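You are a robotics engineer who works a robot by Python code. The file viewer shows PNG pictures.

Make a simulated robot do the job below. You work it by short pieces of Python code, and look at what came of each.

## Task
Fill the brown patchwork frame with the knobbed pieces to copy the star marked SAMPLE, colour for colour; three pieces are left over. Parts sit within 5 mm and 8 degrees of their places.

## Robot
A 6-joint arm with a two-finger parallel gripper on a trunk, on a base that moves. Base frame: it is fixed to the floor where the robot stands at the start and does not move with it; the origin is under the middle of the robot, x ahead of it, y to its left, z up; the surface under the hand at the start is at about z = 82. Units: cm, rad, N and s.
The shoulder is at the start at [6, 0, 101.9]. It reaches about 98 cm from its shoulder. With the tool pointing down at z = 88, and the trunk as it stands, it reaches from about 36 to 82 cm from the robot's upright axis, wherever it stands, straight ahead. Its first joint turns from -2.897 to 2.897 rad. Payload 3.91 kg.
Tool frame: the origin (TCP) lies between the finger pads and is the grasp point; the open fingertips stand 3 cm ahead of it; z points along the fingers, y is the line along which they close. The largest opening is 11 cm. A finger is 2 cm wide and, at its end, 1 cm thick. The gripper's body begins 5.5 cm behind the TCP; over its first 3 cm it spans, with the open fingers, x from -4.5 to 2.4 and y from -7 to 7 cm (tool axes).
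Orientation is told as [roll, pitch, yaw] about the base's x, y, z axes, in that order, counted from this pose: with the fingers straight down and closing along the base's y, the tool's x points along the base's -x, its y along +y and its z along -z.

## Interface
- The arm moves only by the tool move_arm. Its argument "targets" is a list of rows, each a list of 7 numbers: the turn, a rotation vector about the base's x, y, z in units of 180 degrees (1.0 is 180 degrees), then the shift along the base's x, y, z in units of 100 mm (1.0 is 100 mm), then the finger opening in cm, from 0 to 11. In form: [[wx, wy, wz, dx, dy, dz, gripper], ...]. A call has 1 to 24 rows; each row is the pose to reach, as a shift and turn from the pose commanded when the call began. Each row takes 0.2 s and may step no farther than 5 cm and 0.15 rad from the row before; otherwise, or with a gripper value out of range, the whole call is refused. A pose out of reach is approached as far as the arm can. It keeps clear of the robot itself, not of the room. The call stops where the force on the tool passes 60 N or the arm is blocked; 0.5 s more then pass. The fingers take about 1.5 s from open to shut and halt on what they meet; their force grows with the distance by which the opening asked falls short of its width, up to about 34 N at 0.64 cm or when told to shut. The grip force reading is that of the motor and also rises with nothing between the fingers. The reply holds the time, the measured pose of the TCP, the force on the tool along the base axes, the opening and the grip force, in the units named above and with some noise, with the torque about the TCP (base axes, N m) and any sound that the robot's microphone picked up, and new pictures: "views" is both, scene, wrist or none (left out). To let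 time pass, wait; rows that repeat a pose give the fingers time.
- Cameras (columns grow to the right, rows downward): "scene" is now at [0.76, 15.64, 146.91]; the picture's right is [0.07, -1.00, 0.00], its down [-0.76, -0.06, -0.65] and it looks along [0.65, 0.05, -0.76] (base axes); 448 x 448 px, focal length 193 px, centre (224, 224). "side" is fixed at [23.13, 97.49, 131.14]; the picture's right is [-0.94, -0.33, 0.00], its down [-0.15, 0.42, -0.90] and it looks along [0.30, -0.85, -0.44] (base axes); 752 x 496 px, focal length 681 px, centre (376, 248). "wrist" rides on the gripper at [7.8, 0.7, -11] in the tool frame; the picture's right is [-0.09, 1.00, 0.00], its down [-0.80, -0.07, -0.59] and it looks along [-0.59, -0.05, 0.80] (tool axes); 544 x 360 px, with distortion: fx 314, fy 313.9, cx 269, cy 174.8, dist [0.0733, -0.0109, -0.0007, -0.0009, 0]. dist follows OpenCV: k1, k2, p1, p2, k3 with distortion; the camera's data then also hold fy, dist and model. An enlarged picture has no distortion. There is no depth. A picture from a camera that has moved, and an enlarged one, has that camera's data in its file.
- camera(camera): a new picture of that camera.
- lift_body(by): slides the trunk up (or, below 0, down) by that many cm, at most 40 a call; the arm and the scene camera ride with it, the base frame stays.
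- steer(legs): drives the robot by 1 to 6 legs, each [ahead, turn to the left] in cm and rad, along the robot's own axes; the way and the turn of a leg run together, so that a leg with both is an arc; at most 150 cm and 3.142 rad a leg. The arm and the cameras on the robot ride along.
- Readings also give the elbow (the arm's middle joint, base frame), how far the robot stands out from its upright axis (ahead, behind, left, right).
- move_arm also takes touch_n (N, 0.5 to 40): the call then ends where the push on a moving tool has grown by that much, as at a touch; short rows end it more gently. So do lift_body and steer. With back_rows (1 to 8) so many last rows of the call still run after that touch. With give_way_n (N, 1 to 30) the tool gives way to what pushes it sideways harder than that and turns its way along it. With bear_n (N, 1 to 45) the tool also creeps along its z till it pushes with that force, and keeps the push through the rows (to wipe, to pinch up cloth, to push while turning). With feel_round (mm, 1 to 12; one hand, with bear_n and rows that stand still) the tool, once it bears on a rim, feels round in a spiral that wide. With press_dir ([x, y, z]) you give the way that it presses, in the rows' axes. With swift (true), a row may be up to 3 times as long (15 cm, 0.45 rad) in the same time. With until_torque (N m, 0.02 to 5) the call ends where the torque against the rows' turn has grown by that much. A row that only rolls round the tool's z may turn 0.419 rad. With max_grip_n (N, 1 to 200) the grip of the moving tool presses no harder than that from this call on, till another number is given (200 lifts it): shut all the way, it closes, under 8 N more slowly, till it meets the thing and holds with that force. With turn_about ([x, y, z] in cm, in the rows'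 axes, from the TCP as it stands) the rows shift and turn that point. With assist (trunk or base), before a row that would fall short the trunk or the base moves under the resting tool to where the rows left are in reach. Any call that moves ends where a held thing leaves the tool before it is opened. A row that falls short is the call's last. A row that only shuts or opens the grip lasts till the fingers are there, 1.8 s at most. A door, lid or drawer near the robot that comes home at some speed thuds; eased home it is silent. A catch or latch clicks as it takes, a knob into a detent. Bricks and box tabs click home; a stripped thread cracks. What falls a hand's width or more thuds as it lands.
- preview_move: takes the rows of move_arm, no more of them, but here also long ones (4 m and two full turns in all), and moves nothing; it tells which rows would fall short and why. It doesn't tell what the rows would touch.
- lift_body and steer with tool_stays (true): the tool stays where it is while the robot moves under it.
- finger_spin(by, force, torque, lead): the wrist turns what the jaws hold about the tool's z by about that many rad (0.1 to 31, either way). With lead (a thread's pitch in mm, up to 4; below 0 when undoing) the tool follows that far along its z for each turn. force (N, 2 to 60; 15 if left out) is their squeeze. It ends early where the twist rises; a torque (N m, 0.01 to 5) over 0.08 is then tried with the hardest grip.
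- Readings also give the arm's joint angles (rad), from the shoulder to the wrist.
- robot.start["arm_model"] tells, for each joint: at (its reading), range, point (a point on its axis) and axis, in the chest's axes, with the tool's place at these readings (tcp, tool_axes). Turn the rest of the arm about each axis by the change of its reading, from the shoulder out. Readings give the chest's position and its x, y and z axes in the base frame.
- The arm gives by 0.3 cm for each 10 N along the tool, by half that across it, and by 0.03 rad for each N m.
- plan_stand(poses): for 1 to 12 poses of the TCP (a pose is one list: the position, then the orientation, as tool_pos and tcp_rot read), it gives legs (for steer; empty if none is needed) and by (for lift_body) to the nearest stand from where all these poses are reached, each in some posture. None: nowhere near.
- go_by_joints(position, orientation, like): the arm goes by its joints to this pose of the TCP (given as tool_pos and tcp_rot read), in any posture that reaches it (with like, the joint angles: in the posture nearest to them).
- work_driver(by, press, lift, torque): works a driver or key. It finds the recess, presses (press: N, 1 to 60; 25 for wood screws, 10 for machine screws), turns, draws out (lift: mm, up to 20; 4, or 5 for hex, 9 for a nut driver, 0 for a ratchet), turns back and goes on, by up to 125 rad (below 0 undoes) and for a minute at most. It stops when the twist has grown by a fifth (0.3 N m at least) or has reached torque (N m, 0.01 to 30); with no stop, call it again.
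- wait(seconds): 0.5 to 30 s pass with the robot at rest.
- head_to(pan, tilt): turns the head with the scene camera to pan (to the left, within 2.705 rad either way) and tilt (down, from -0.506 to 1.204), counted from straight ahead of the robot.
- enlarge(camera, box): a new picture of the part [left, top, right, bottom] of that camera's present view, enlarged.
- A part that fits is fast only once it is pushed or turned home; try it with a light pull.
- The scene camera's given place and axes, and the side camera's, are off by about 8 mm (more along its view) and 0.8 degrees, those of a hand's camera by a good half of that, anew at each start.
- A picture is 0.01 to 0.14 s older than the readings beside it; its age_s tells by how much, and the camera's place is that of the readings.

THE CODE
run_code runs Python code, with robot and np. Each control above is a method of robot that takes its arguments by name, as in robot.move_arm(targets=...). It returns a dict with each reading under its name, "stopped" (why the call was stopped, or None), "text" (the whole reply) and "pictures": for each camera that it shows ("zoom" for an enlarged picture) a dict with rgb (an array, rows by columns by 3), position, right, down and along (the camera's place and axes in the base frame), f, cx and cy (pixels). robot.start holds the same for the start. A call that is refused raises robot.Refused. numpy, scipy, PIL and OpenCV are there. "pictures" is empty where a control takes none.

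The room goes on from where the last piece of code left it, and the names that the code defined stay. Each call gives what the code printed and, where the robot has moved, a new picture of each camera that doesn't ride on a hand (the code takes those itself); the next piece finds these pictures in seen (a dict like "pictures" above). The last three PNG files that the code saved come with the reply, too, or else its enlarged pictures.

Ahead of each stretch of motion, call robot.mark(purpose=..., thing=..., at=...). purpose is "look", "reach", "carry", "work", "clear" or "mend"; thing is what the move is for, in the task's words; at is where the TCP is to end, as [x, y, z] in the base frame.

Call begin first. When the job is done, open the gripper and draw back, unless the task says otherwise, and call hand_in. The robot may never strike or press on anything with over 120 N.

Request:
begin()

```text
The code runs in /workdir/runs/start0.
time: 0.0
tool_pos: [43.83, 19.35, 111.61]
tcp_rot: [0.001, -0.001, 0.0]
force: [0.3, -0.2, 0.9]
moment: [0.01, 0.01, 0.02]
finger_gap: 10.99
gripper_force: 0.1
joint angles: [-0.471, 0.072, 0.0, 1.857, 0.0, 1.213, 0.471]
elbow: [11.72, 3.02, 141.39]
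trunk travel left (down, up): [-44.4, 16.6]
robot x, y, heading: [0.14, -0.15, -0.002]
stands out: [49.2, 26.0, 26.3, 26.3]
chest position: [0.02, -0.04, 101.92]
chest axes: [[1.0, 0.0, -0.0001], [0.0, 1.0, 0.0], [0.0001, 0.0, 1.0]]
head pan, tilt: [0.075, 0.864]
at 0 s; pictures: scene, side
```

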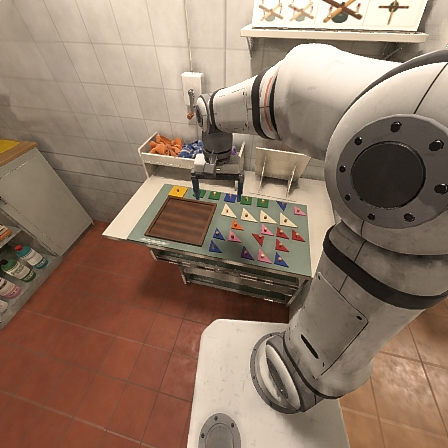

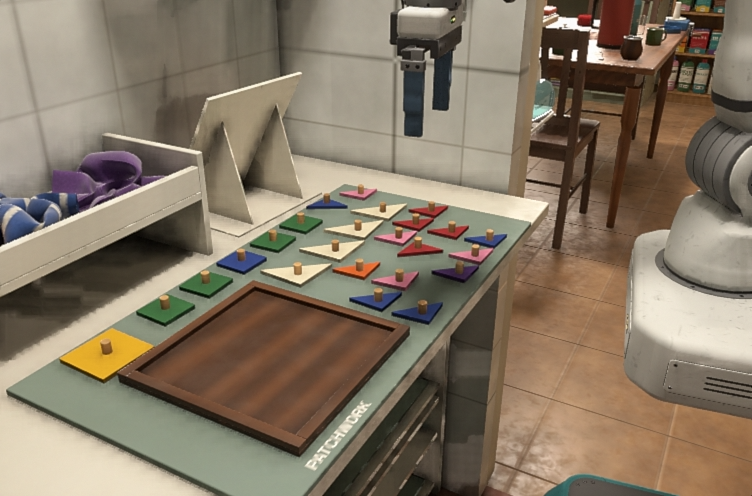

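```python
from PIL import Image
import json
print(robot.start.keys())
print(robot.start['arm_model'])
for k,v in robot.start['pictures'].items():
    print(k,{a:b for a,b in v.items() if a!='rgb'})
r=robot.enlarge(camera='scene',box=[120,130,330,340])
z=r['pictures']['zoom'];print(z['rgb'].shape,{a:b for a,b in z.items() if a!='rgb'})
Image.fromarray(z['rgb']).save('a.png')
r=robot.enlarge(camera='scene',box=[240,0,440,100])
z=r['pictures']['zoom'];print(z['rgb'].shape,{a:b for a,b in z.items() if a!='rgb'})
Image.fromarray(z['rgb']).save('b.png')
```

```text
dict_keys(['stopped', 'text', 'time', 'tool_pos', 'tcp_rot', 'force', 'moment', 'finger_gap', 'gripper_force', 'joint angles', 'elbow', 'trunk travel left (down, up)', 'robot x, y, heading', 'stands out', 'chest position', 'chest axes', 'head pan, tilt', 'pictures', 'arm_model'])
{'at': [-0.47089, 0.07191, 0.0, 1.85686, 0.0, 1.21283, 0.47106], 'range': [[-2.86234, 2.86234], [-1.46608, 2.05949], [0.0, 0.0], [0.03491, 2.56563], [-2.86234, 2.86234], [-2.00713, 2.00713], [-3.00197, 3.00197]], 'point': [[5.99, 0.0, -15.98], [5.99, 0.0, 0.02], [6.76, 0.39, 11.98], [11.91, 3.01, 39.64], [22.97, 8.64, 39.04], [43.97, 19.33, 30.22], [43.97, 19.33, 23.22]], 'axis': [[0.0001, 0.0, -1.0], [-0.4537, 0.8911, 0.0], [0.0, 0.0, 0.0], [-0.4537, 0.8911, 0.0], [0.8347, 0.425, -0.3502], [-0.4537, 0.8911, 0.0], [0.0002, 0.0, -1.0]], 'slides': [False, False, False, False, False, False, False], 'tcp': [43.97, 19.33, 9.72], 'tool_axes': [[-1.0, 0.0, -0.0002], [0.0, 1.0, 0.0], [0.0002, 0.0, -1.0]]}
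scene {'position': array([  0.76,  15.64, 146.91]), 'right': array([ 0.0748, -0.9972,  0.    ]), 'down': array([-0.7584, -0.0569, -0.6493]), 'along': array([ 0.6474,  0.0485, -0.7606]), 'f': 192.6, 'cx': 224.0, 'cy': 224.0, 'age_s': 0.038}
wrist {'position': array([ 36.19,  20.14, 122.67]), 'right': array([ 8.800e-02,  9.961e-01, -2.000e-04]), 'down': array([ 0.8012, -0.0707,  0.5942]), 'along': array([ 0.5919, -0.0524, -0.8043]), 'f': 314.0, 'cx': 269.0, 'cy': 174.8, 'fy': 313.9, 'dist': array([ 0.0733, -0.0109, -0.0007, -0.0009,  0.    ]), 'model': 'radial', 'age_s': 0.019}
side {'position': array([ 23.13,  97.49, 131.14]), 'right': array([-0.9436, -0.3311,  0.    ]), 'down': array([-0.1464,  0.4173, -0.8969]), 'along': array([ 0.297 , -0.8463, -0.4423]), 'f': 681.4, 'cx': 376.0, 'cy': 248.0, 'age_s': 0.121}
(448, 448, 3) {'position': array([  0.76,  15.64, 146.91]), 'right': array([ 0.0748, -0.9972,  0.    ]), 'down': array([-0.7584, -0.0569, -0.6493]), 'along': array([ 0.6474,  0.0485, -0.7606]), 'f': 410.9, 'cx': 221.9, 'cy': 200.5, 'age_s': 0.038}
(448, 448, 3) {'position': array([  0.76,  15.64, 146.91]), 'right': array([ 0.0748, -0.9972,  0.    ]), 'down': array([-0.7584, -0.0569, -0.6493]), 'along': array([ 0.6474,  0.0485, -0.7606]), 'f': 431.5, 'cx': -35.8, 'cy': 501.8, 'age_s': 0.038}
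at 0 s; pictures: a.png, b.png
```

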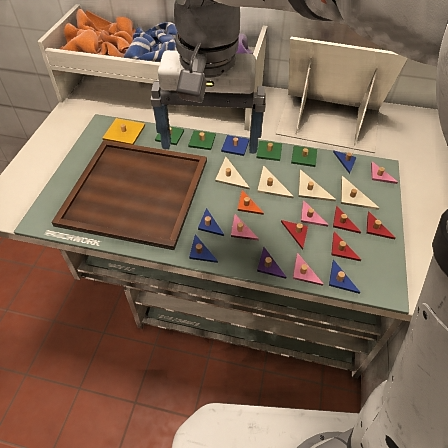

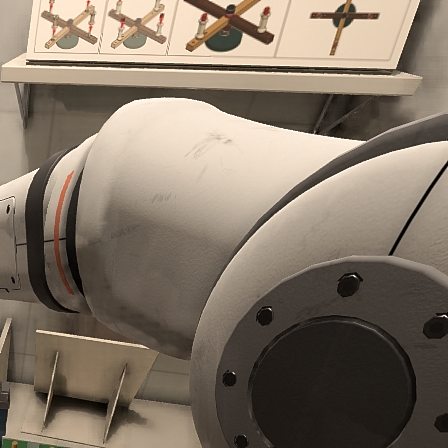

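```python
r=robot.camera(camera='wrist')
z=r['pictures']['wrist']
Image.fromarray(z['rgb']).resize((1088,720),Image.LANCZOS).save('a.png')
r=robot.enlarge(camera='side',box=[150,40,390,260])
z=r['pictures']['zoom'];print(z['rgb'].shape,{a:b for a,b in z.items() if a!='rgb'})
Image.fromarray(z['rgb']).save('b.png')
r=robot.camera(camera='scene')
z=r['pictures']['scene']
Image.fromarray(z['rgb']).resize((1120,1120),Image.LANCZOS).save('c.png')
```

```text
(496, 752, 3) {'position': array([ 23.13,  97.49, 131.14]), 'right': array([-0.9436, -0.3311,  0.    ]), 'down': array([-0.1464,  0.4173, -0.8969]), 'along': array([ 0.297 , -0.8463, -0.4423]), 'f': 1536.2, 'cx': 615.0, 'cy': 468.9, 'age_s': 0.121}
at 0 s; pictures: a.png, b.png, c.png
```

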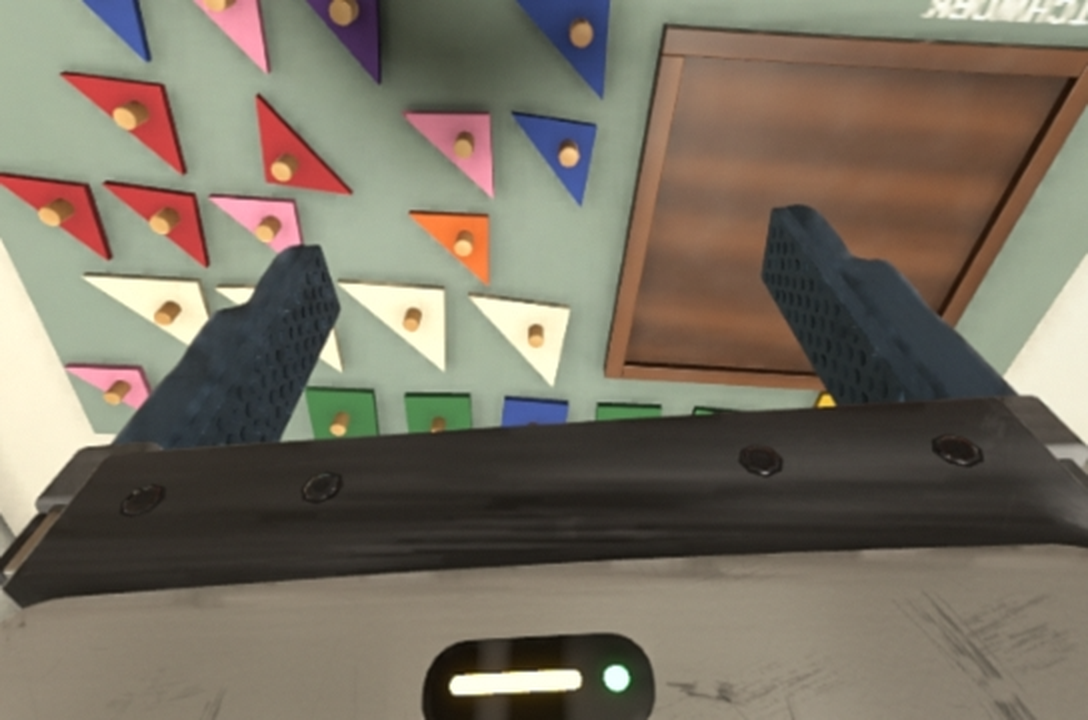

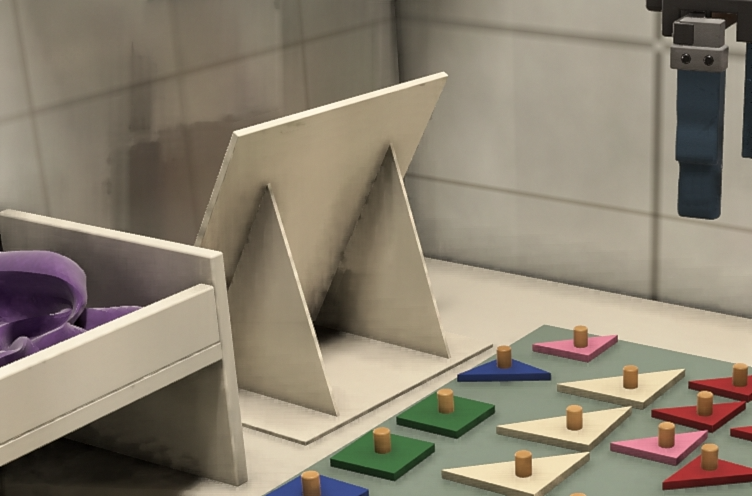

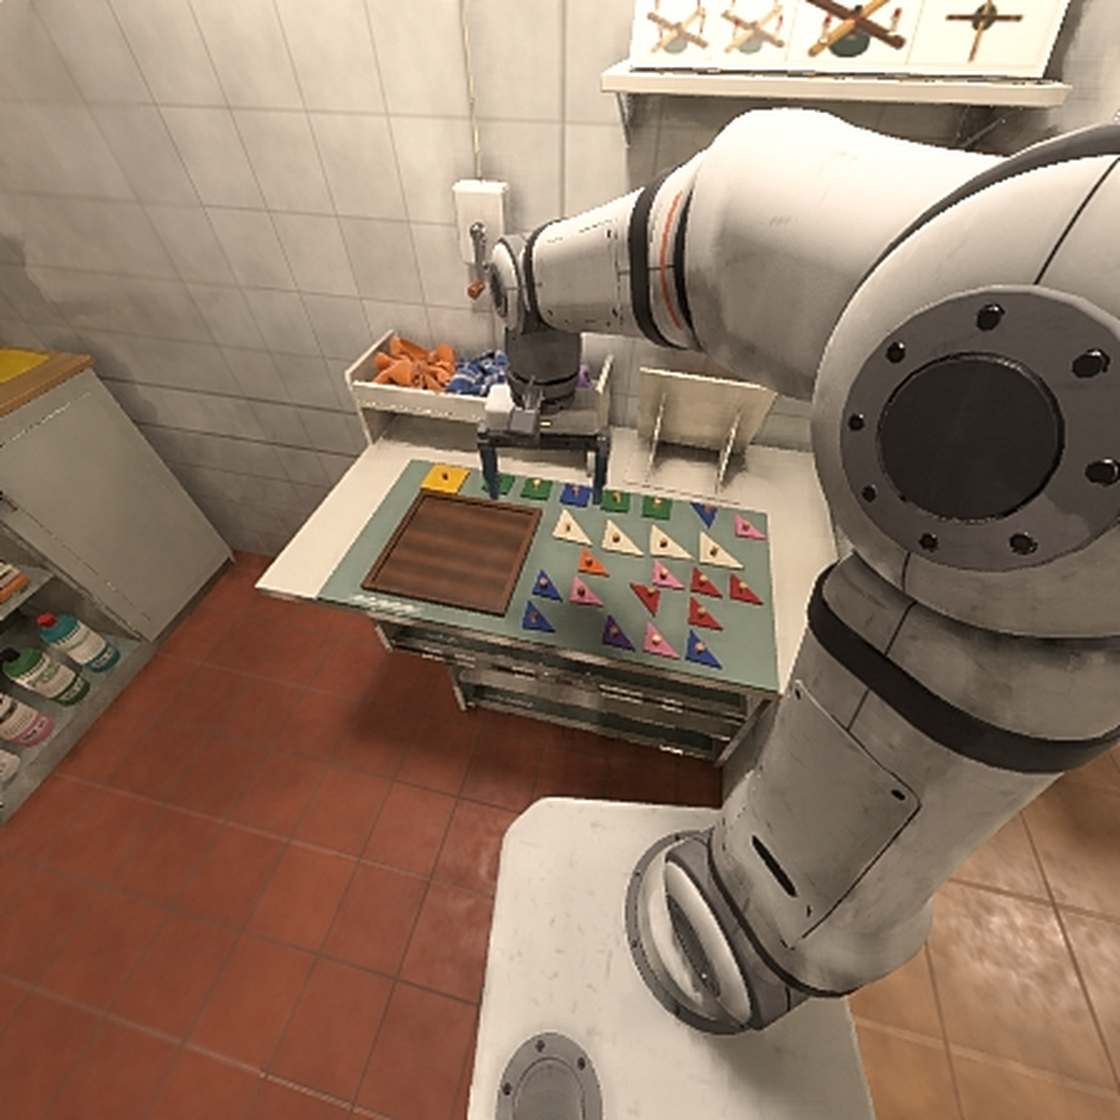

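```python
import cv2
from scipy.spatial.transform import Rotation as Rot
from scipy.optimize import least_squares
def camR(c): return np.array([c['right'],c['down'],c['along']],float)
def proj(c,P):
    P=np.asarray(P,float); q=(P-np.asarray(c['position']))@camR(c).T
    x=q[...,0]/q[...,2]; y=q[...,1]/q[...,2]
    if c.get('dist') is not None:
        k1,k2,p1,p2,k3=c['dist']; r2=x*x+y*y; g=1+k1*r2+k2*r2*r2+k3*r2**3
        x,y=x*g+2*p1*x*y+p2*(r2+2*x*x), y*g+p1*(r2+2*y*y)+2*p2*x*y
    return np.stack([c['f']*x+c['cx'],c.get('fy',c['f'])*y+c['cy']],-1)
def ray(c,uv):
    uv=np.asarray(uv,float)
    x0=(uv[...,0]-c['cx'])/c['f']; y0=(uv[...,1]-c['cy'])/c.get('fy',c['f'])
    x,y=x0,y0
    if c.get('dist') is not None:
        k1,k2,p1,p2,k3=c['dist']
        for i in range(15):
            r2=x*x+y*y; g=1+k1*r2+k2*r2*r2+k3*r2**3
            x,y=(x0-2*p1*x*y-p2*(r2+2*x*x))/g,(y0-p1*(r2+2*y*y)-2*p2*x*y)/g
    d=np.stack([x,y,np.ones_like(x)],-1)@camR(c)
    return d/np.linalg.norm(d,axis=-1,keepdims=True)
def onz(c,uv,z):
    d=ray(c,uv); p=np.asarray(c['position'],float)
    return p+d*((z-p[2])/d[...,2])[...,None]
def tri(obs):
    A=np.zeros((3,3));b=np.zeros(3)
    for c,uv in obs:
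        d=ray(c,uv);M=np.eye(3)-np.outer(d,d);A+=M;b+=M@c['position']
    P=np.linalg.solve(A,b)
    return P,[np.linalg.norm(np.cross(P-c['position'],ray(c,uv))) for c,uv in obs]
sc=robot.start['pictures']['scene'];sd=robot.start['pictures']['side']
zs=robot.enlarge(camera='scene',box=[235,135,325,225])['pictures']['zoom']
Image.fromarray(zs['rgb']).resize((896,896),Image.LANCZOS).save('a.png')
zd=robot.enlarge(camera='side',box=[150,40,390,260])['pictures']['zoom']
zm=robot.enlarge(camera='side',box=[220,170,540,340])['pictures']['zoom']
Image.fromarray(zm['rgb']).save('b.png')
zf=robot.enlarge(camera='side',box=[40,240,440,480])['pictures']['zoom']
Image.fromarray(zf['rgb']).save('c.png')
```

```text
at 0 s; pictures: a.png, b.png, c.png
```

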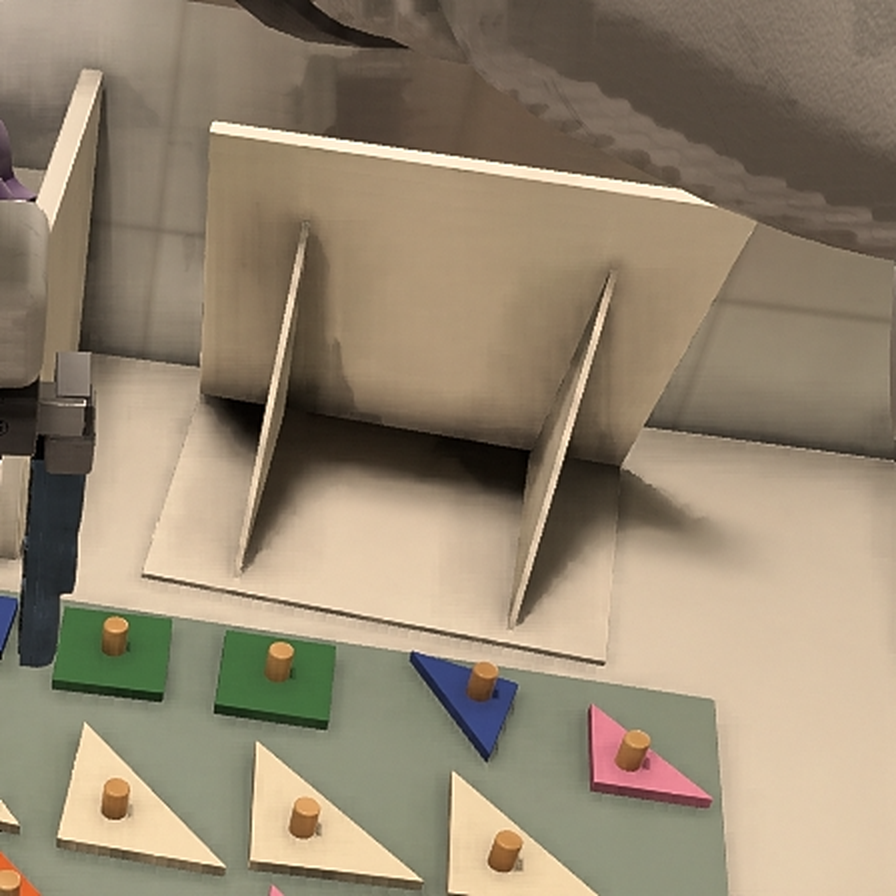

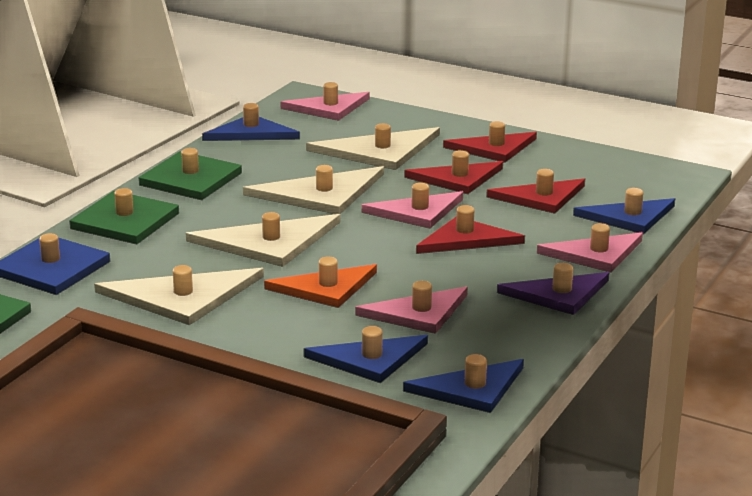

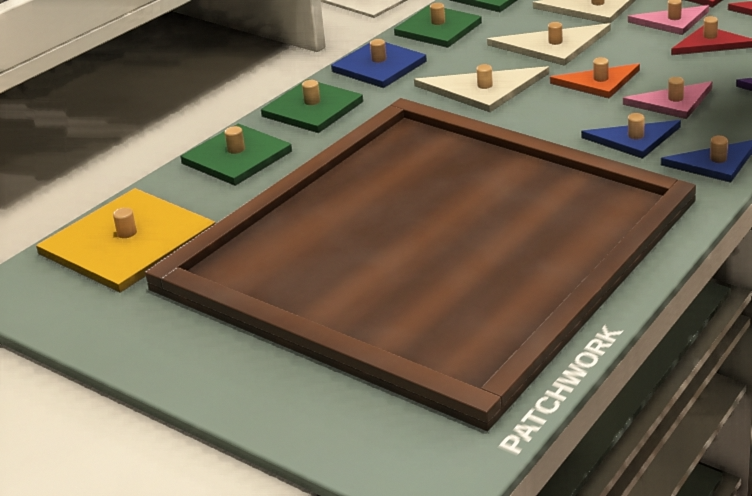

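```python
h=lambda u,v:(u/2,v/2)
print('stand top left',tri([(zs,h(212,125)),(zd,(233,132))]))
print('stand base near left',tri([(zs,h(142,575)),(zd,(305,442))]))
print('stand base near right',tri([(zs,h(605,662)),(zd,(492,344))]))
print('support top L',tri([(zs,h(305,224)),(zd,(268,185))]))
print('support top R',tri([(zs,h(613,272)),(zd,(389,147))]))
print('pink knob',tri([(zs,h(636,741)),(zd,(580,329))]))
print('green knob',tri([(zs,h(115,626)),(zd,(382,430))]))
print('mat corner',tri([(zs,h(714,700)),(zd,(544,325))]))
print('board bottom',onz(zs,h(201,395),82),onz(zs,h(622,465),82))
print('table back',onz(zs,h(120,357),81.7),onz(zs,h(880,460),81.7))
print('stand top right',onz(zd,(445,73),99))
print('shelf',ray(sc,(241,30)),ray(sc,(428,36)),ray(sc,(251,58)))
for uv in [(251,58),(248,38),(192,80),(192,110)]:
    d=ray(sc,uv);print(uv,sc['position']+d*(88-0.76)/d[0])
def top(c,z,x0,x1,y0,y1,s=20):
    xs=x1-(np.arange(int((x1-x0)*s))+.5)/s; ys=y1-(np.arange(int((y1-y0)*s))+.5)/s
    X,Y=np.meshgrid(xs,ys,indexing='ij');uv=proj(c,np.stack([X,Y,np.full_like(X,z)],-1)).astype(np.float32)
    return cv2.remap(c['rgb'],uv[...,0]-.5,uv[...,1]-.5,cv2.INTER_CUBIC)
za=robot.enlarge(camera='scene',box=[120,130,330,340])['pictures']['zoom']
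Image.fromarray(top(za,82.6,30,90,-25,60,12)).save('a.png')
Image.fromarray(top(sd,82.6,30,90,-25,60,12)).save('b.png')
w0=robot.camera(camera='wrist')['pictures']['wrist']
Image.fromarray(top(w0,82.6,30,90,-25,60,12)).save('c.png')
```

```text
stand top left (array([ 82.14739337,   7.54660368, 104.88120593]), [np.float64(0.5038420989063739), np.float64(0.5038420989063582)])
stand base near left (array([78.29529622,  8.39693637, 82.44484351]), [np.float64(0.5025339133822261), np.float64(0.5025339133822188)])
stand base near right (array([ 73.21091689, -14.27973505,  82.4845898 ]), [np.float64(0.388795252155521), np.float64(0.3887952521554974)])
support top L (array([82.94474536,  2.60091217, 99.81544662]), [np.float64(0.47428846048372114), np.float64(0.4742884604837212)])
support top R (array([ 80.08599588, -10.97153377,  99.63404528]), [np.float64(0.395991148743943), np.float64(0.3959911487439508)])
pink knob (array([ 64.91286869, -13.54206765,  85.20619699]), [np.float64(0.3572328874111525), np.float64(0.35723288741113535)])
green knob (array([70.94917155, 10.04974743, 85.31390562]), [np.float64(0.4497197252212839), np.float64(0.44971972522130665)])
mat corner (array([ 70.25993107, -18.79709214,  82.99641157]), [np.float64(0.34309124987629114), np.float64(0.34309124987628575)])
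board bottom [93.99486385  4.88799116 82.        ] [ 89.23648652 -17.91077386  82.        ]
table back [97.82945177  9.44949647 81.7       ] [ 91.16351544 -32.33742869  81.7       ]
stand top right [ 89.97285494 -42.11701562  99.        ]
shelf [ 0.9971088   0.01251377 -0.07494957] [ 0.83658962 -0.54303568 -0.07231916] [ 0.98796145 -0.0318283  -0.15139067]
(251, 58) [ 88.          12.82946441 133.54174319]
(248, 38) [ 88.          14.33299861 138.5228094 ]
(192, 80) [ 88.          34.27279865 126.94045855]
(192, 110) [ 88.          35.59021416 116.62351704]
at 0 s; pictures: a.png, b.png, c.png
```

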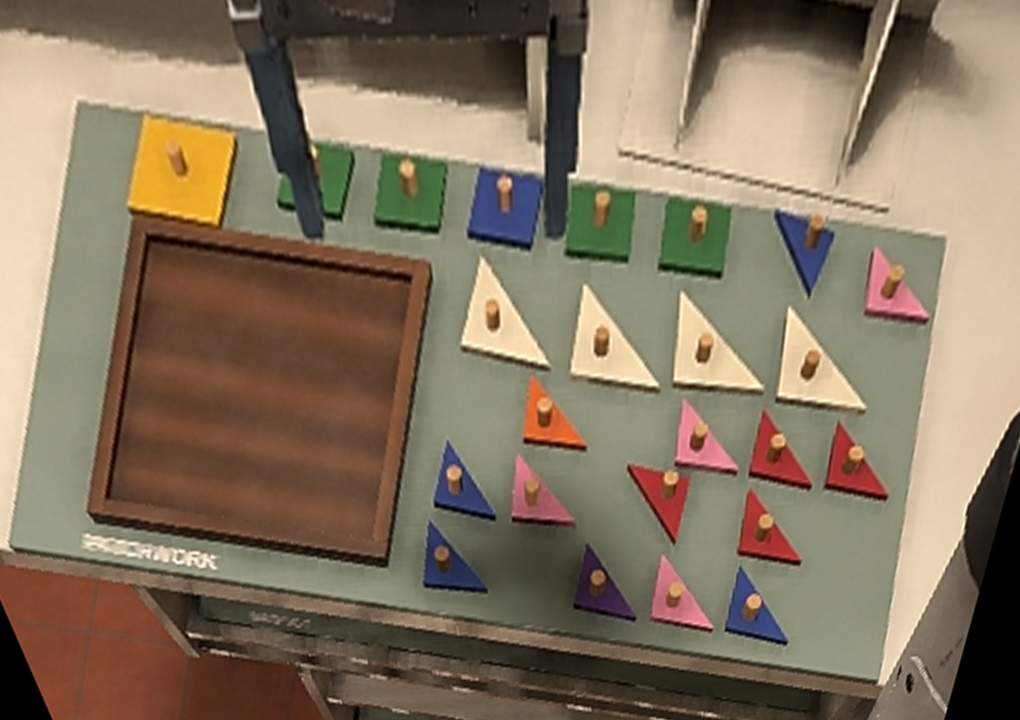

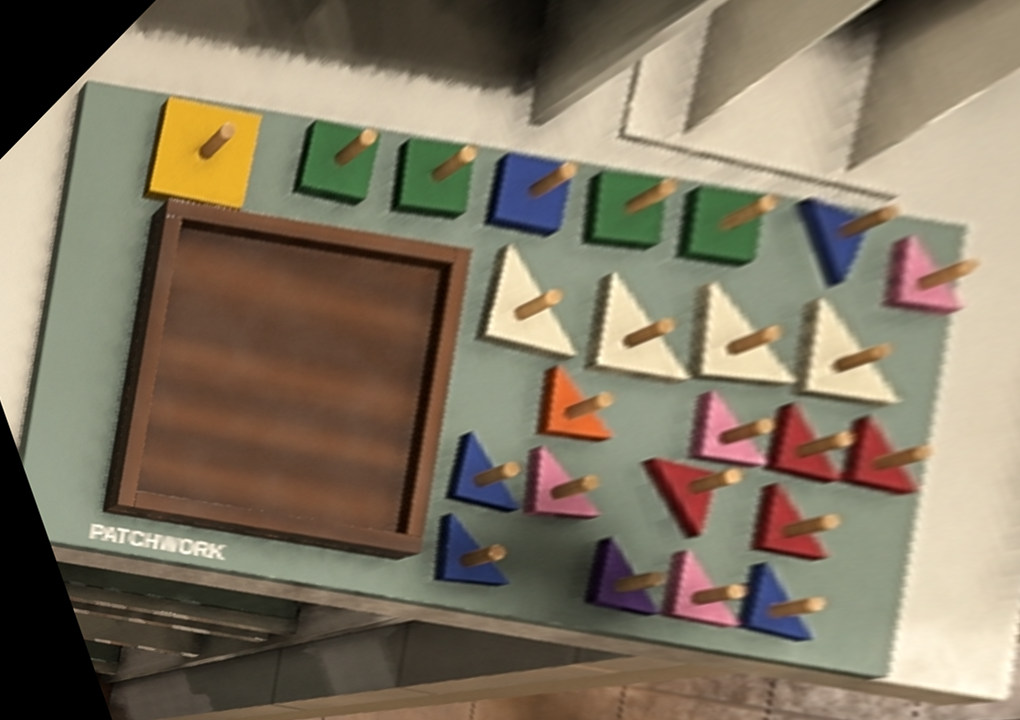

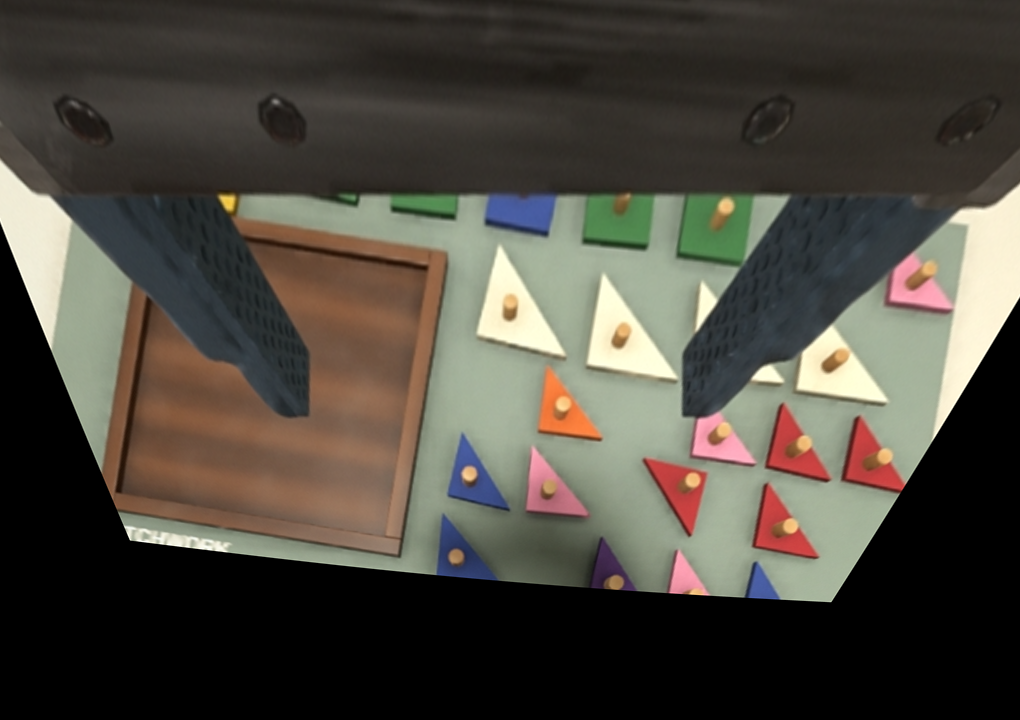

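```python
print('platform',[onz(sc,uv,85.5).round(1) for uv in [(217,319),(201,335),(288,322),(188,447)]])
print('platform side',[onz(sd,uv,z).round(1) for uv,z in [((635,240),85.5),((660,228),85.5),((628,355),75)]])
print('teal',[onz(sd,(565,478),z).round(1) for z in (20,30,40,50)])
print('table legs',[onz(sc,uv,0).round(1) for uv in [(186,283),(288,306),(289,322),(93,221),(60,257),(0,330)]])
poses=[[76.7,43.5,86,0,0,0],[76.7,43.5,93,0,0,0],[65.5,-15.5,86,0,0,0],[39.3,-3.5,86,0,0,0],[40,3,86,0,0,0],[43.5,22,86,0,0,0],[50,45,86,0,0,0],[47,29,86,0,0,0]]
print(robot.plan_stand(poses=poses)['text'])
print(robot.plan_stand(poses=poses+[[83,-5,110,0,0.2,2.7]])['text'])
z=robot.enlarge(camera='side',box=[450,200,752,496])['pictures']['zoom']
Image.fromarray(z['rgb']).save('a.png')
z=robot.enlarge(camera='side',box=[330,0,550,150])['pictures']['zoom']
Image.fromarray(z['rgb']).save('b.png')
z=robot.enlarge(camera='scene',box=[175,115,265,205])['pictures']['zoom']
Image.fromarray(z['rgb']).resize((896,896),Image.LANCZOS).save('c.png')
```

```text
platform [array([16.1, 18.9, 85.5]), array([11.7, 22.9, 85.5]), array([16.9, -1.9, 85.5]), array([-9.2, 22.5, 85.5])]
platform side [array([16.8, -5.8, 85.5]), array([ 13. , -11.8,  85.5]), array([15.9, 10.5, 75. ])]
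teal [array([ 21. , -21.4,  20. ]), array([ 21.2, -10.7,  30. ]), array([21.4, -0. , 40. ]), array([21.6, 10.7, 50. ])]
table legs [array([62.1, 50.5,  0. ]), array([ 50.3, -27.9,   0. ]), array([ 39.4, -27. ,   0. ]), array([119.8, 158.1,   0. ]), array([ 77.2, 165.2,   0. ]), array([ 19.6, 170.3,   0. ])]
legs: [[0.0, 1.25], [23.72, 0.0], [0.0, -1.25]]
by: 0.0
legs: [[0.0, 1.107], [16.77, 0.0], [0.0, -1.107]]
by: 10.0
at 0 s; pictures: scene, side, a.png, b.png, c.png
```

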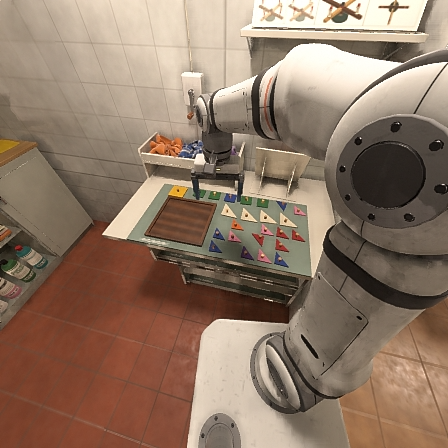

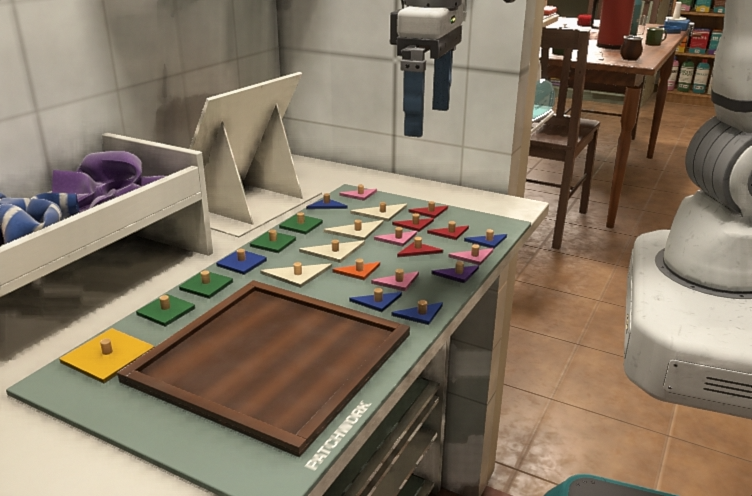

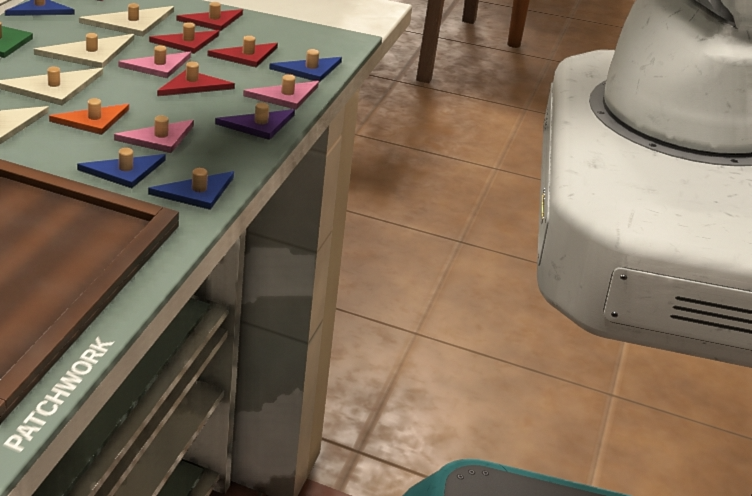

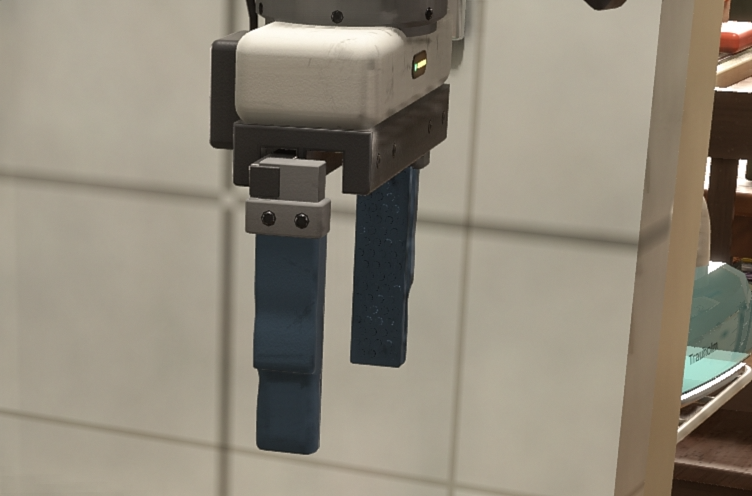

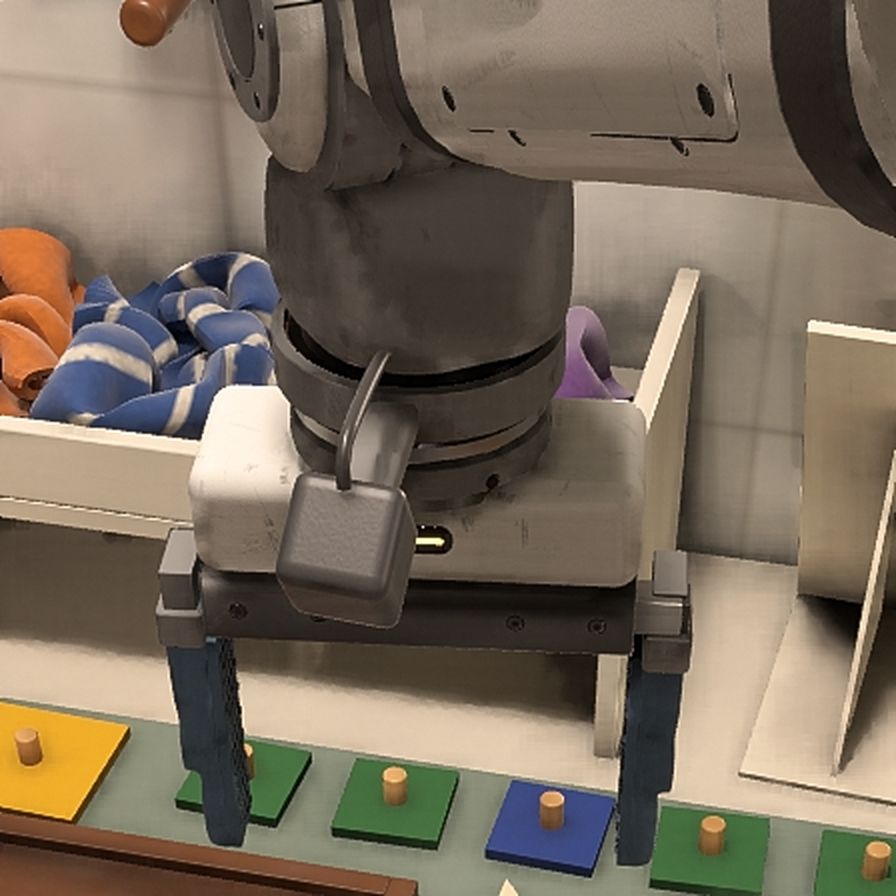

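```python
import time
def hires(camera,box,tw):
    W,H={'wrist':(544,360),'scene':(448,448),'side':(752,496)}[camera]
    th=tw*H/W
    l,t,r_,b=box
    nx=max(1,int(np.ceil((r_-l-tw)/(tw*0.9)-1e-9))+1); ny=max(1,int(np.ceil((b-t-th)/(th*0.9)-1e-9))+1)
    tiles=[]
    for y in (np.linspace(t,b-th,ny) if ny>1 else [np.clip((t+b-th)/2,0,H-th)]):
        for x in (np.linspace(l,r_-tw,nx) if nx>1 else [np.clip((l+r_-tw)/2,0,W-tw)]):
            tiles.append(robot.enlarge(camera=camera,box=[int(round(v)) for v in (x,y,x+tw,y+th)])['pictures']['zoom'])
    f=float(np.mean([c['f'] for c in tiles]))
    x0=min(-c['cx']/c['f'] for c in tiles);x1=max((W-c['cx'])/c['f'] for c in tiles)
    y0=min(-c['cy']/c['f'] for c in tiles);y1=max((H-c['cy'])/c['f'] for c in tiles)
    OW,OH=int((x1-x0)*f),int((y1-y0)*f)
    acc=np.zeros((OH,OW,3),np.float32);wt=np.zeros((OH,OW),np.float32)
    w=np.minimum.outer(np.minimum(np.arange(H),np.arange(H)[::-1]),np.minimum(np.arange(W),np.arange(W)[::-1])).astype(np.float32)
    for c in tiles:
        s=f/c['f'];M=np.array([[s,0,-x0*f-s*(c['cx']-.5)-.5],[0,s,-y0*f-s*(c['cy']-.5)-.5]])
        ww=cv2.warpAffine(w,M,(OW,OH));acc+=cv2.warpAffine(c['rgb'].astype(np.float32),M,(OW,OH),borderMode=cv2.BORDER_REPLICATE)*ww[...,None];wt+=ww
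    out={k:np.mean([c[k] for c in tiles],0) for k in ('position','right','down','along')}
    out.update(f=f,cx=-x0*f,cy=-y0*f,rgb=np.clip(acc/np.maximum(wt,1e-6)[...,None]+.5,0,255).astype(np.uint8),tiles=[{a:b for a,b in c.items() if a!='rgb'} for c in tiles])
    return out
t=time.time()
W0=hires('wrist',[0,0,544,225],181)
print(time.time()-t,W0['rgb'].shape)
for c in W0['tiles']: print(c)
Image.fromarray(W0['rgb']).save('a.png')
S0=hires('scene',[120,175,320,290],75)
Image.fromarray(S0['rgb']).save('b.png')
D0=hires('side',[0,170,560,480],250)
Image.fromarray(D0['rgb']).save('c.png')
print(time.time()-t)
r=robot.camera(camera='wrist');print(r.keys());print(r['text'])
```

```text
4.567091226577759 (670, 1605, 3)
{'position': array([ 36.19,  20.14, 122.67]), 'right': array([ 8.800e-02,  9.961e-01, -2.000e-04]), 'down': array([ 0.8012, -0.0707,  0.5942]), 'along': array([ 0.5919, -0.0524, -0.8043]), 'f': 953.6, 'cx': 791.5, 'cy': 516.9, 'age_s': 0.019}
{'position': array([ 36.19,  20.14, 122.67]), 'right': array([ 8.800e-02,  9.961e-01, -2.000e-04]), 'down': array([ 0.8012, -0.0707,  0.5942]), 'along': array([ 0.5919, -0.0524, -0.8043]), 'f': 958.3, 'cx': 443.4, 'cy': 522.1, 'age_s': 0.019}
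{'position': array([ 36.19,  20.14, 122.67]), 'right': array([ 8.800e-02,  9.961e-01, -2.000e-04]), 'down': array([ 0.8012, -0.0707,  0.5942]), 'along': array([ 0.5919, -0.0524, -0.8043]), 'f': 958.3, 'cx': 82.0, 'cy': 522.1, 'age_s': 0.019}
{'position': array([ 36.19,  20.14, 122.67]), 'right': array([ 8.800e-02,  9.961e-01, -2.000e-04]), 'down': array([ 0.8012, -0.0707,  0.5942]), 'along': array([ 0.5919, -0.0524, -0.8043]), 'f': 953.6, 'cx': -266.7, 'cy': 516.9, 'age_s': 0.019}
{'position': array([ 36.19,  20.14, 122.67]), 'right': array([ 8.800e-02,  9.961e-01, -2.000e-04]), 'down': array([ 0.8012, -0.0707,  0.5942]), 'along': array([ 0.5919, -0.0524, -0.8043]), 'f': 945.8, 'cx': 790.1, 'cy': 208.1, 'age_s': 0.019}
{'position': array([ 36.19,  20.14, 122.67]), 'right': array([ 8.800e-02,  9.961e-01, -2.000e-04]), 'down': array([ 0.8012, -0.0707,  0.5942]), 'along': array([ 0.5919, -0.0524, -0.8043]), 'f': 941.2, 'cx': 440.5, 'cy': 208.1, 'age_s': 0.019}
{'position': array([ 36.19,  20.14, 122.67]), 'right': array([ 8.800e-02,  9.961e-01, -2.000e-04]), 'down': array([ 0.8012, -0.0707,  0.5942]), 'along': array([ 0.5919, -0.0524, -0.8043]), 'f': 941.2, 'cx': 85.0, 'cy': 208.1, 'age_s': 0.019}
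{'position': array([ 36.19,  20.14, 122.67]), 'right': array([ 8.800e-02,  9.961e-01, -2.000e-04]), 'down': array([ 0.8012, -0.0707,  0.5942]), 'along': array([ 0.5919, -0.0524, -0.8043]), 'f': 945.8, 'cx': -265.1, 'cy': 208.1, 'age_s': 0.019}
14.759921312332153
dict_keys(['stopped', 'text', 'taken', 'pictures'])
taken
at 0 s; pictures: a.png, b.png, c.png
```

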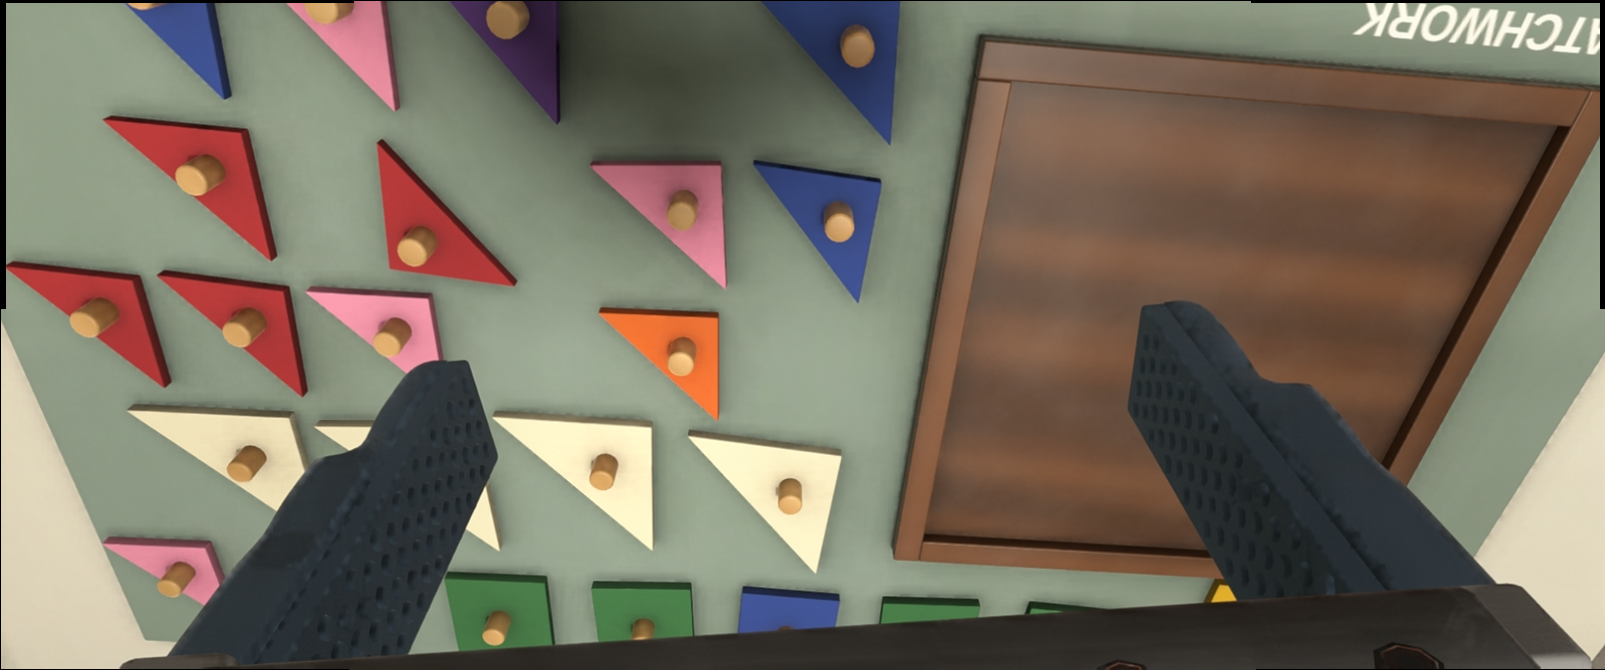

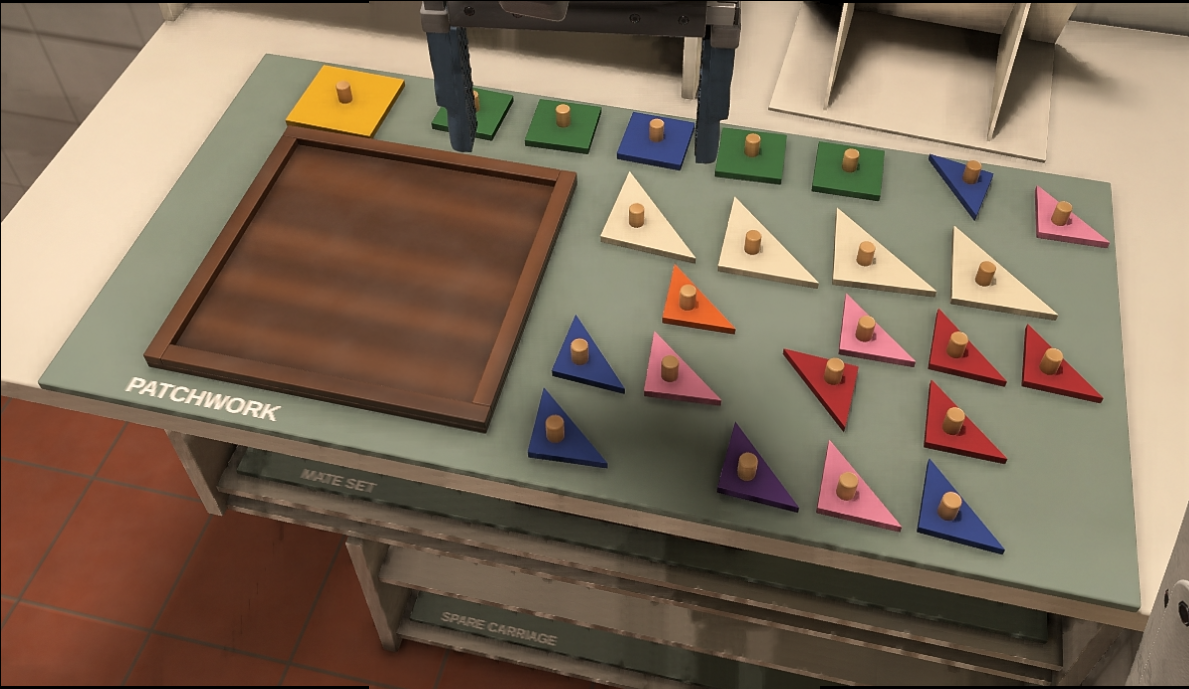

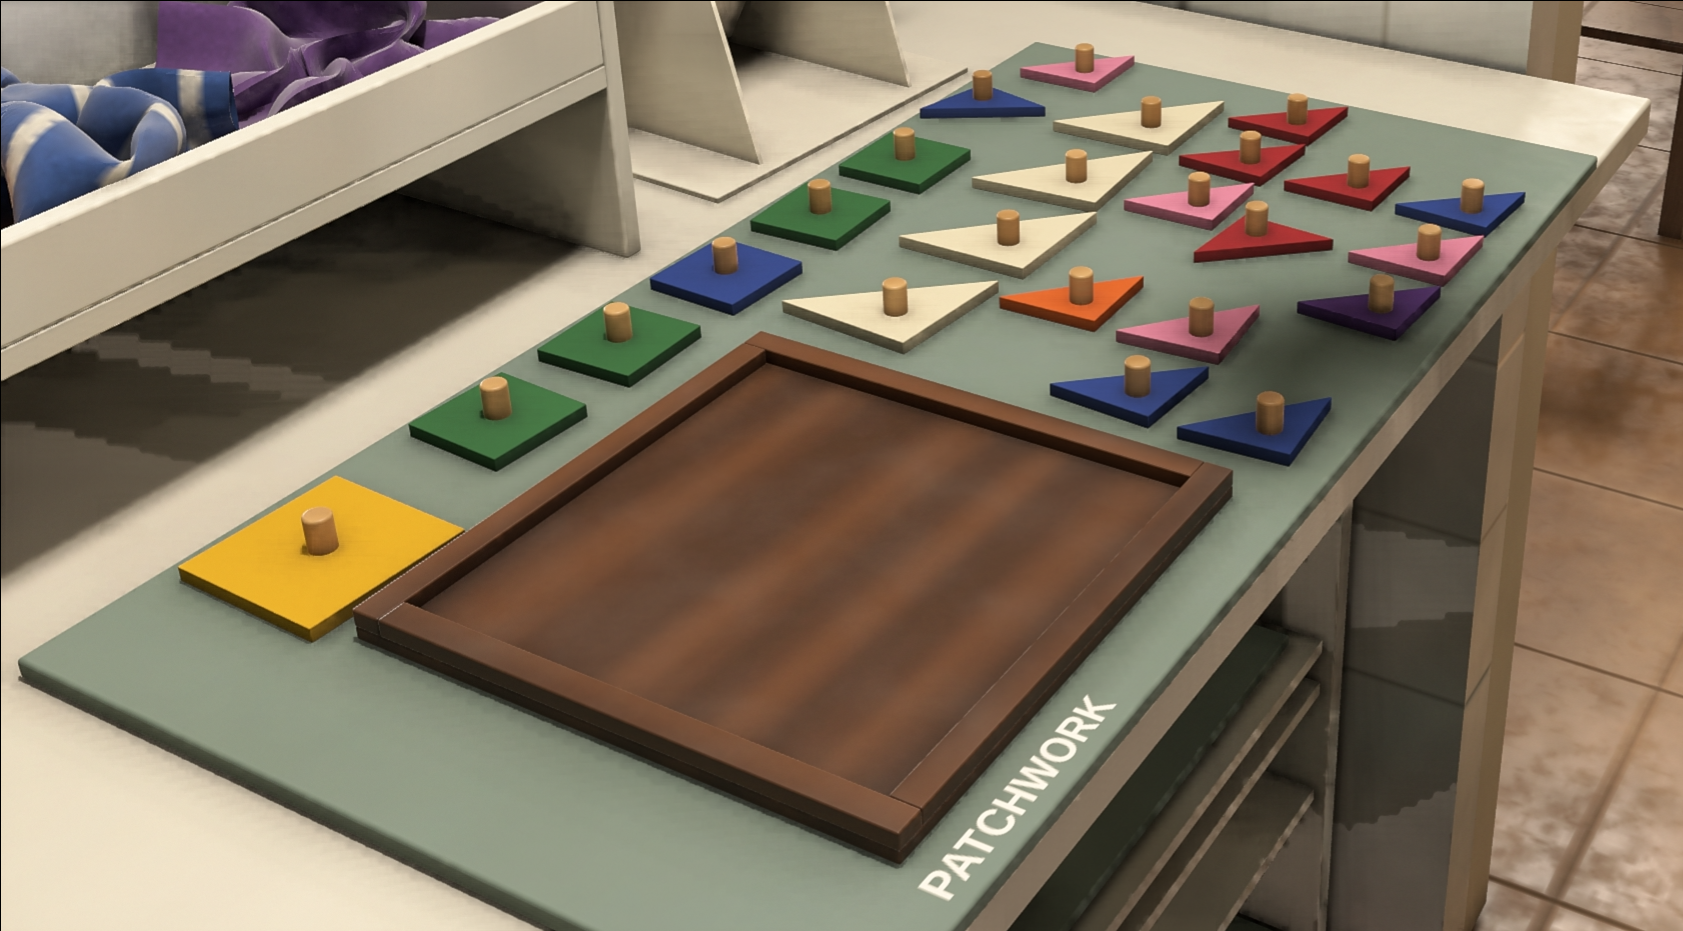

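```python
n=np.array([0.988,-0.156,0])
def show(name,o):
    P,e=tri(o);print(name,P.round(1),'d=',round(P@n,1),np.round(e,2))
show('shelf1',[(S0,(1060,648)),(D0,(1322,645))])
show('shelf2',[(S0,(1058,672)),(D0,(1320,680))])
show('table corner',[(S0,(1189,620)),(D0,(1650,100))])
show('mat corner',[(S0,(1140,607)),(D0,(1597,157))])
show('tray leg',[(S0,(695,97)),(D0,(640,252))])
show('tray top front right',[(sc,(241.5,156)),(sd,(202,152))])
show('tray top back right',[(sc,(245,142)),(sd,(104,133))])
for z in (10,20,30,40,50,60): print(z,[round(onz(D0,uv,z)@n,1) for uv in [(1322,645),(1312,790),(1170,930)]],[round(onz(S0,uv,z)@n,1) for uv in [(220,512),(390,650),(350,540)]])
```

```text
shelf1 [ 51.4 -25.2  35.4] d= 54.7 [0.64 0.64]
shelf2 [ 51.3 -26.3  30.9] d= 54.8 [0.19 0.19]
table corner [ 30.9 -14.1  86.4] d= 32.7 [0.09 0.09]
mat corner [ 33.3 -13.2  82.9] d= 35.0 [0.15 0.15]
tray leg [79.4 14.8 82.2] d= 76.2 [0.32 0.32]
tray top front right [80.7 13.7 99.7] d= 77.5 [0.98 0.98]
tray top back right [98.9 12.1 99. ] d= 95.8 [0.56 0.56]
10 [np.float64(66.3), np.float64(59.0), np.float64(62.3)] [np.float64(62.1), np.float64(49.0), np.float64(62.1)]
20 [np.float64(61.4), np.float64(54.7), np.float64(57.8)] [np.float64(57.4), np.float64(45.3), np.float64(57.5)]
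30 [np.float64(56.6), np.float64(50.5), np.float64(53.3)] [np.float64(52.7), np.float64(41.6), np.float64(52.8)]
40 [np.float64(51.7), np.float64(46.3), np.float64(48.8)] [np.float64(48.1), np.float64(37.9), np.float64(48.2)]
50 [np.float64(46.9), np.float64(42.0), np.float64(44.3)] [np.float64(43.4), np.float64(34.2), np.float64(43.5)]
60 [np.float64(42.1), np.float64(37.8), np.float64(39.8)] [np.float64(38.8), np.float64(30.5), np.float64(38.8)]
at 0 s; pictures: none, as the robot has not moved
```

```python
SH0=hires('scene',[230,10,440,75],100)
robot.mark(purpose='reach',thing='knobbed pieces and patchwork frame',at=[51.7,31.3,121.6])
r=robot.lift_body(by=10);print(r['stopped'])
r=robot.steer(legs=[[0,1.22],[17.5,0],[0,-1.32]]);print(r['text'])
```

```text
None
time: 10.4
tool_pos: [51.47, 33.5, 121.56]
tcp_rot: [0.0, 0.001, -0.08]
force: [0.5, 0.1, 0.2]
moment: [0.0, 0.03, -0.02]
finger_gap: 10.99
gripper_force: 0.0
joint angles: [-0.469, 0.072, 0.0, 1.855, 0.0, 1.215, 0.469]
elbow: [18.34, 19.64, 151.38]
trunk travel left (down, up): [-54.4, 6.6]
robot x, y, heading: [6.24, 17.28, -0.079]
stands out: [49.2, 26.0, 26.3, 26.3]
chest position: [6.25, 17.8, 111.82]
chest axes: [[0.9969, -0.079, 0.0003], [0.079, 0.9969, 0.0], [-0.0003, 0.0, 1.0]]
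head pan, tilt: [0.075, 0.864]
at 10 s; pictures: scene, side, 040_zoom.png, 041_zoom.png, 042_zoom.png
```

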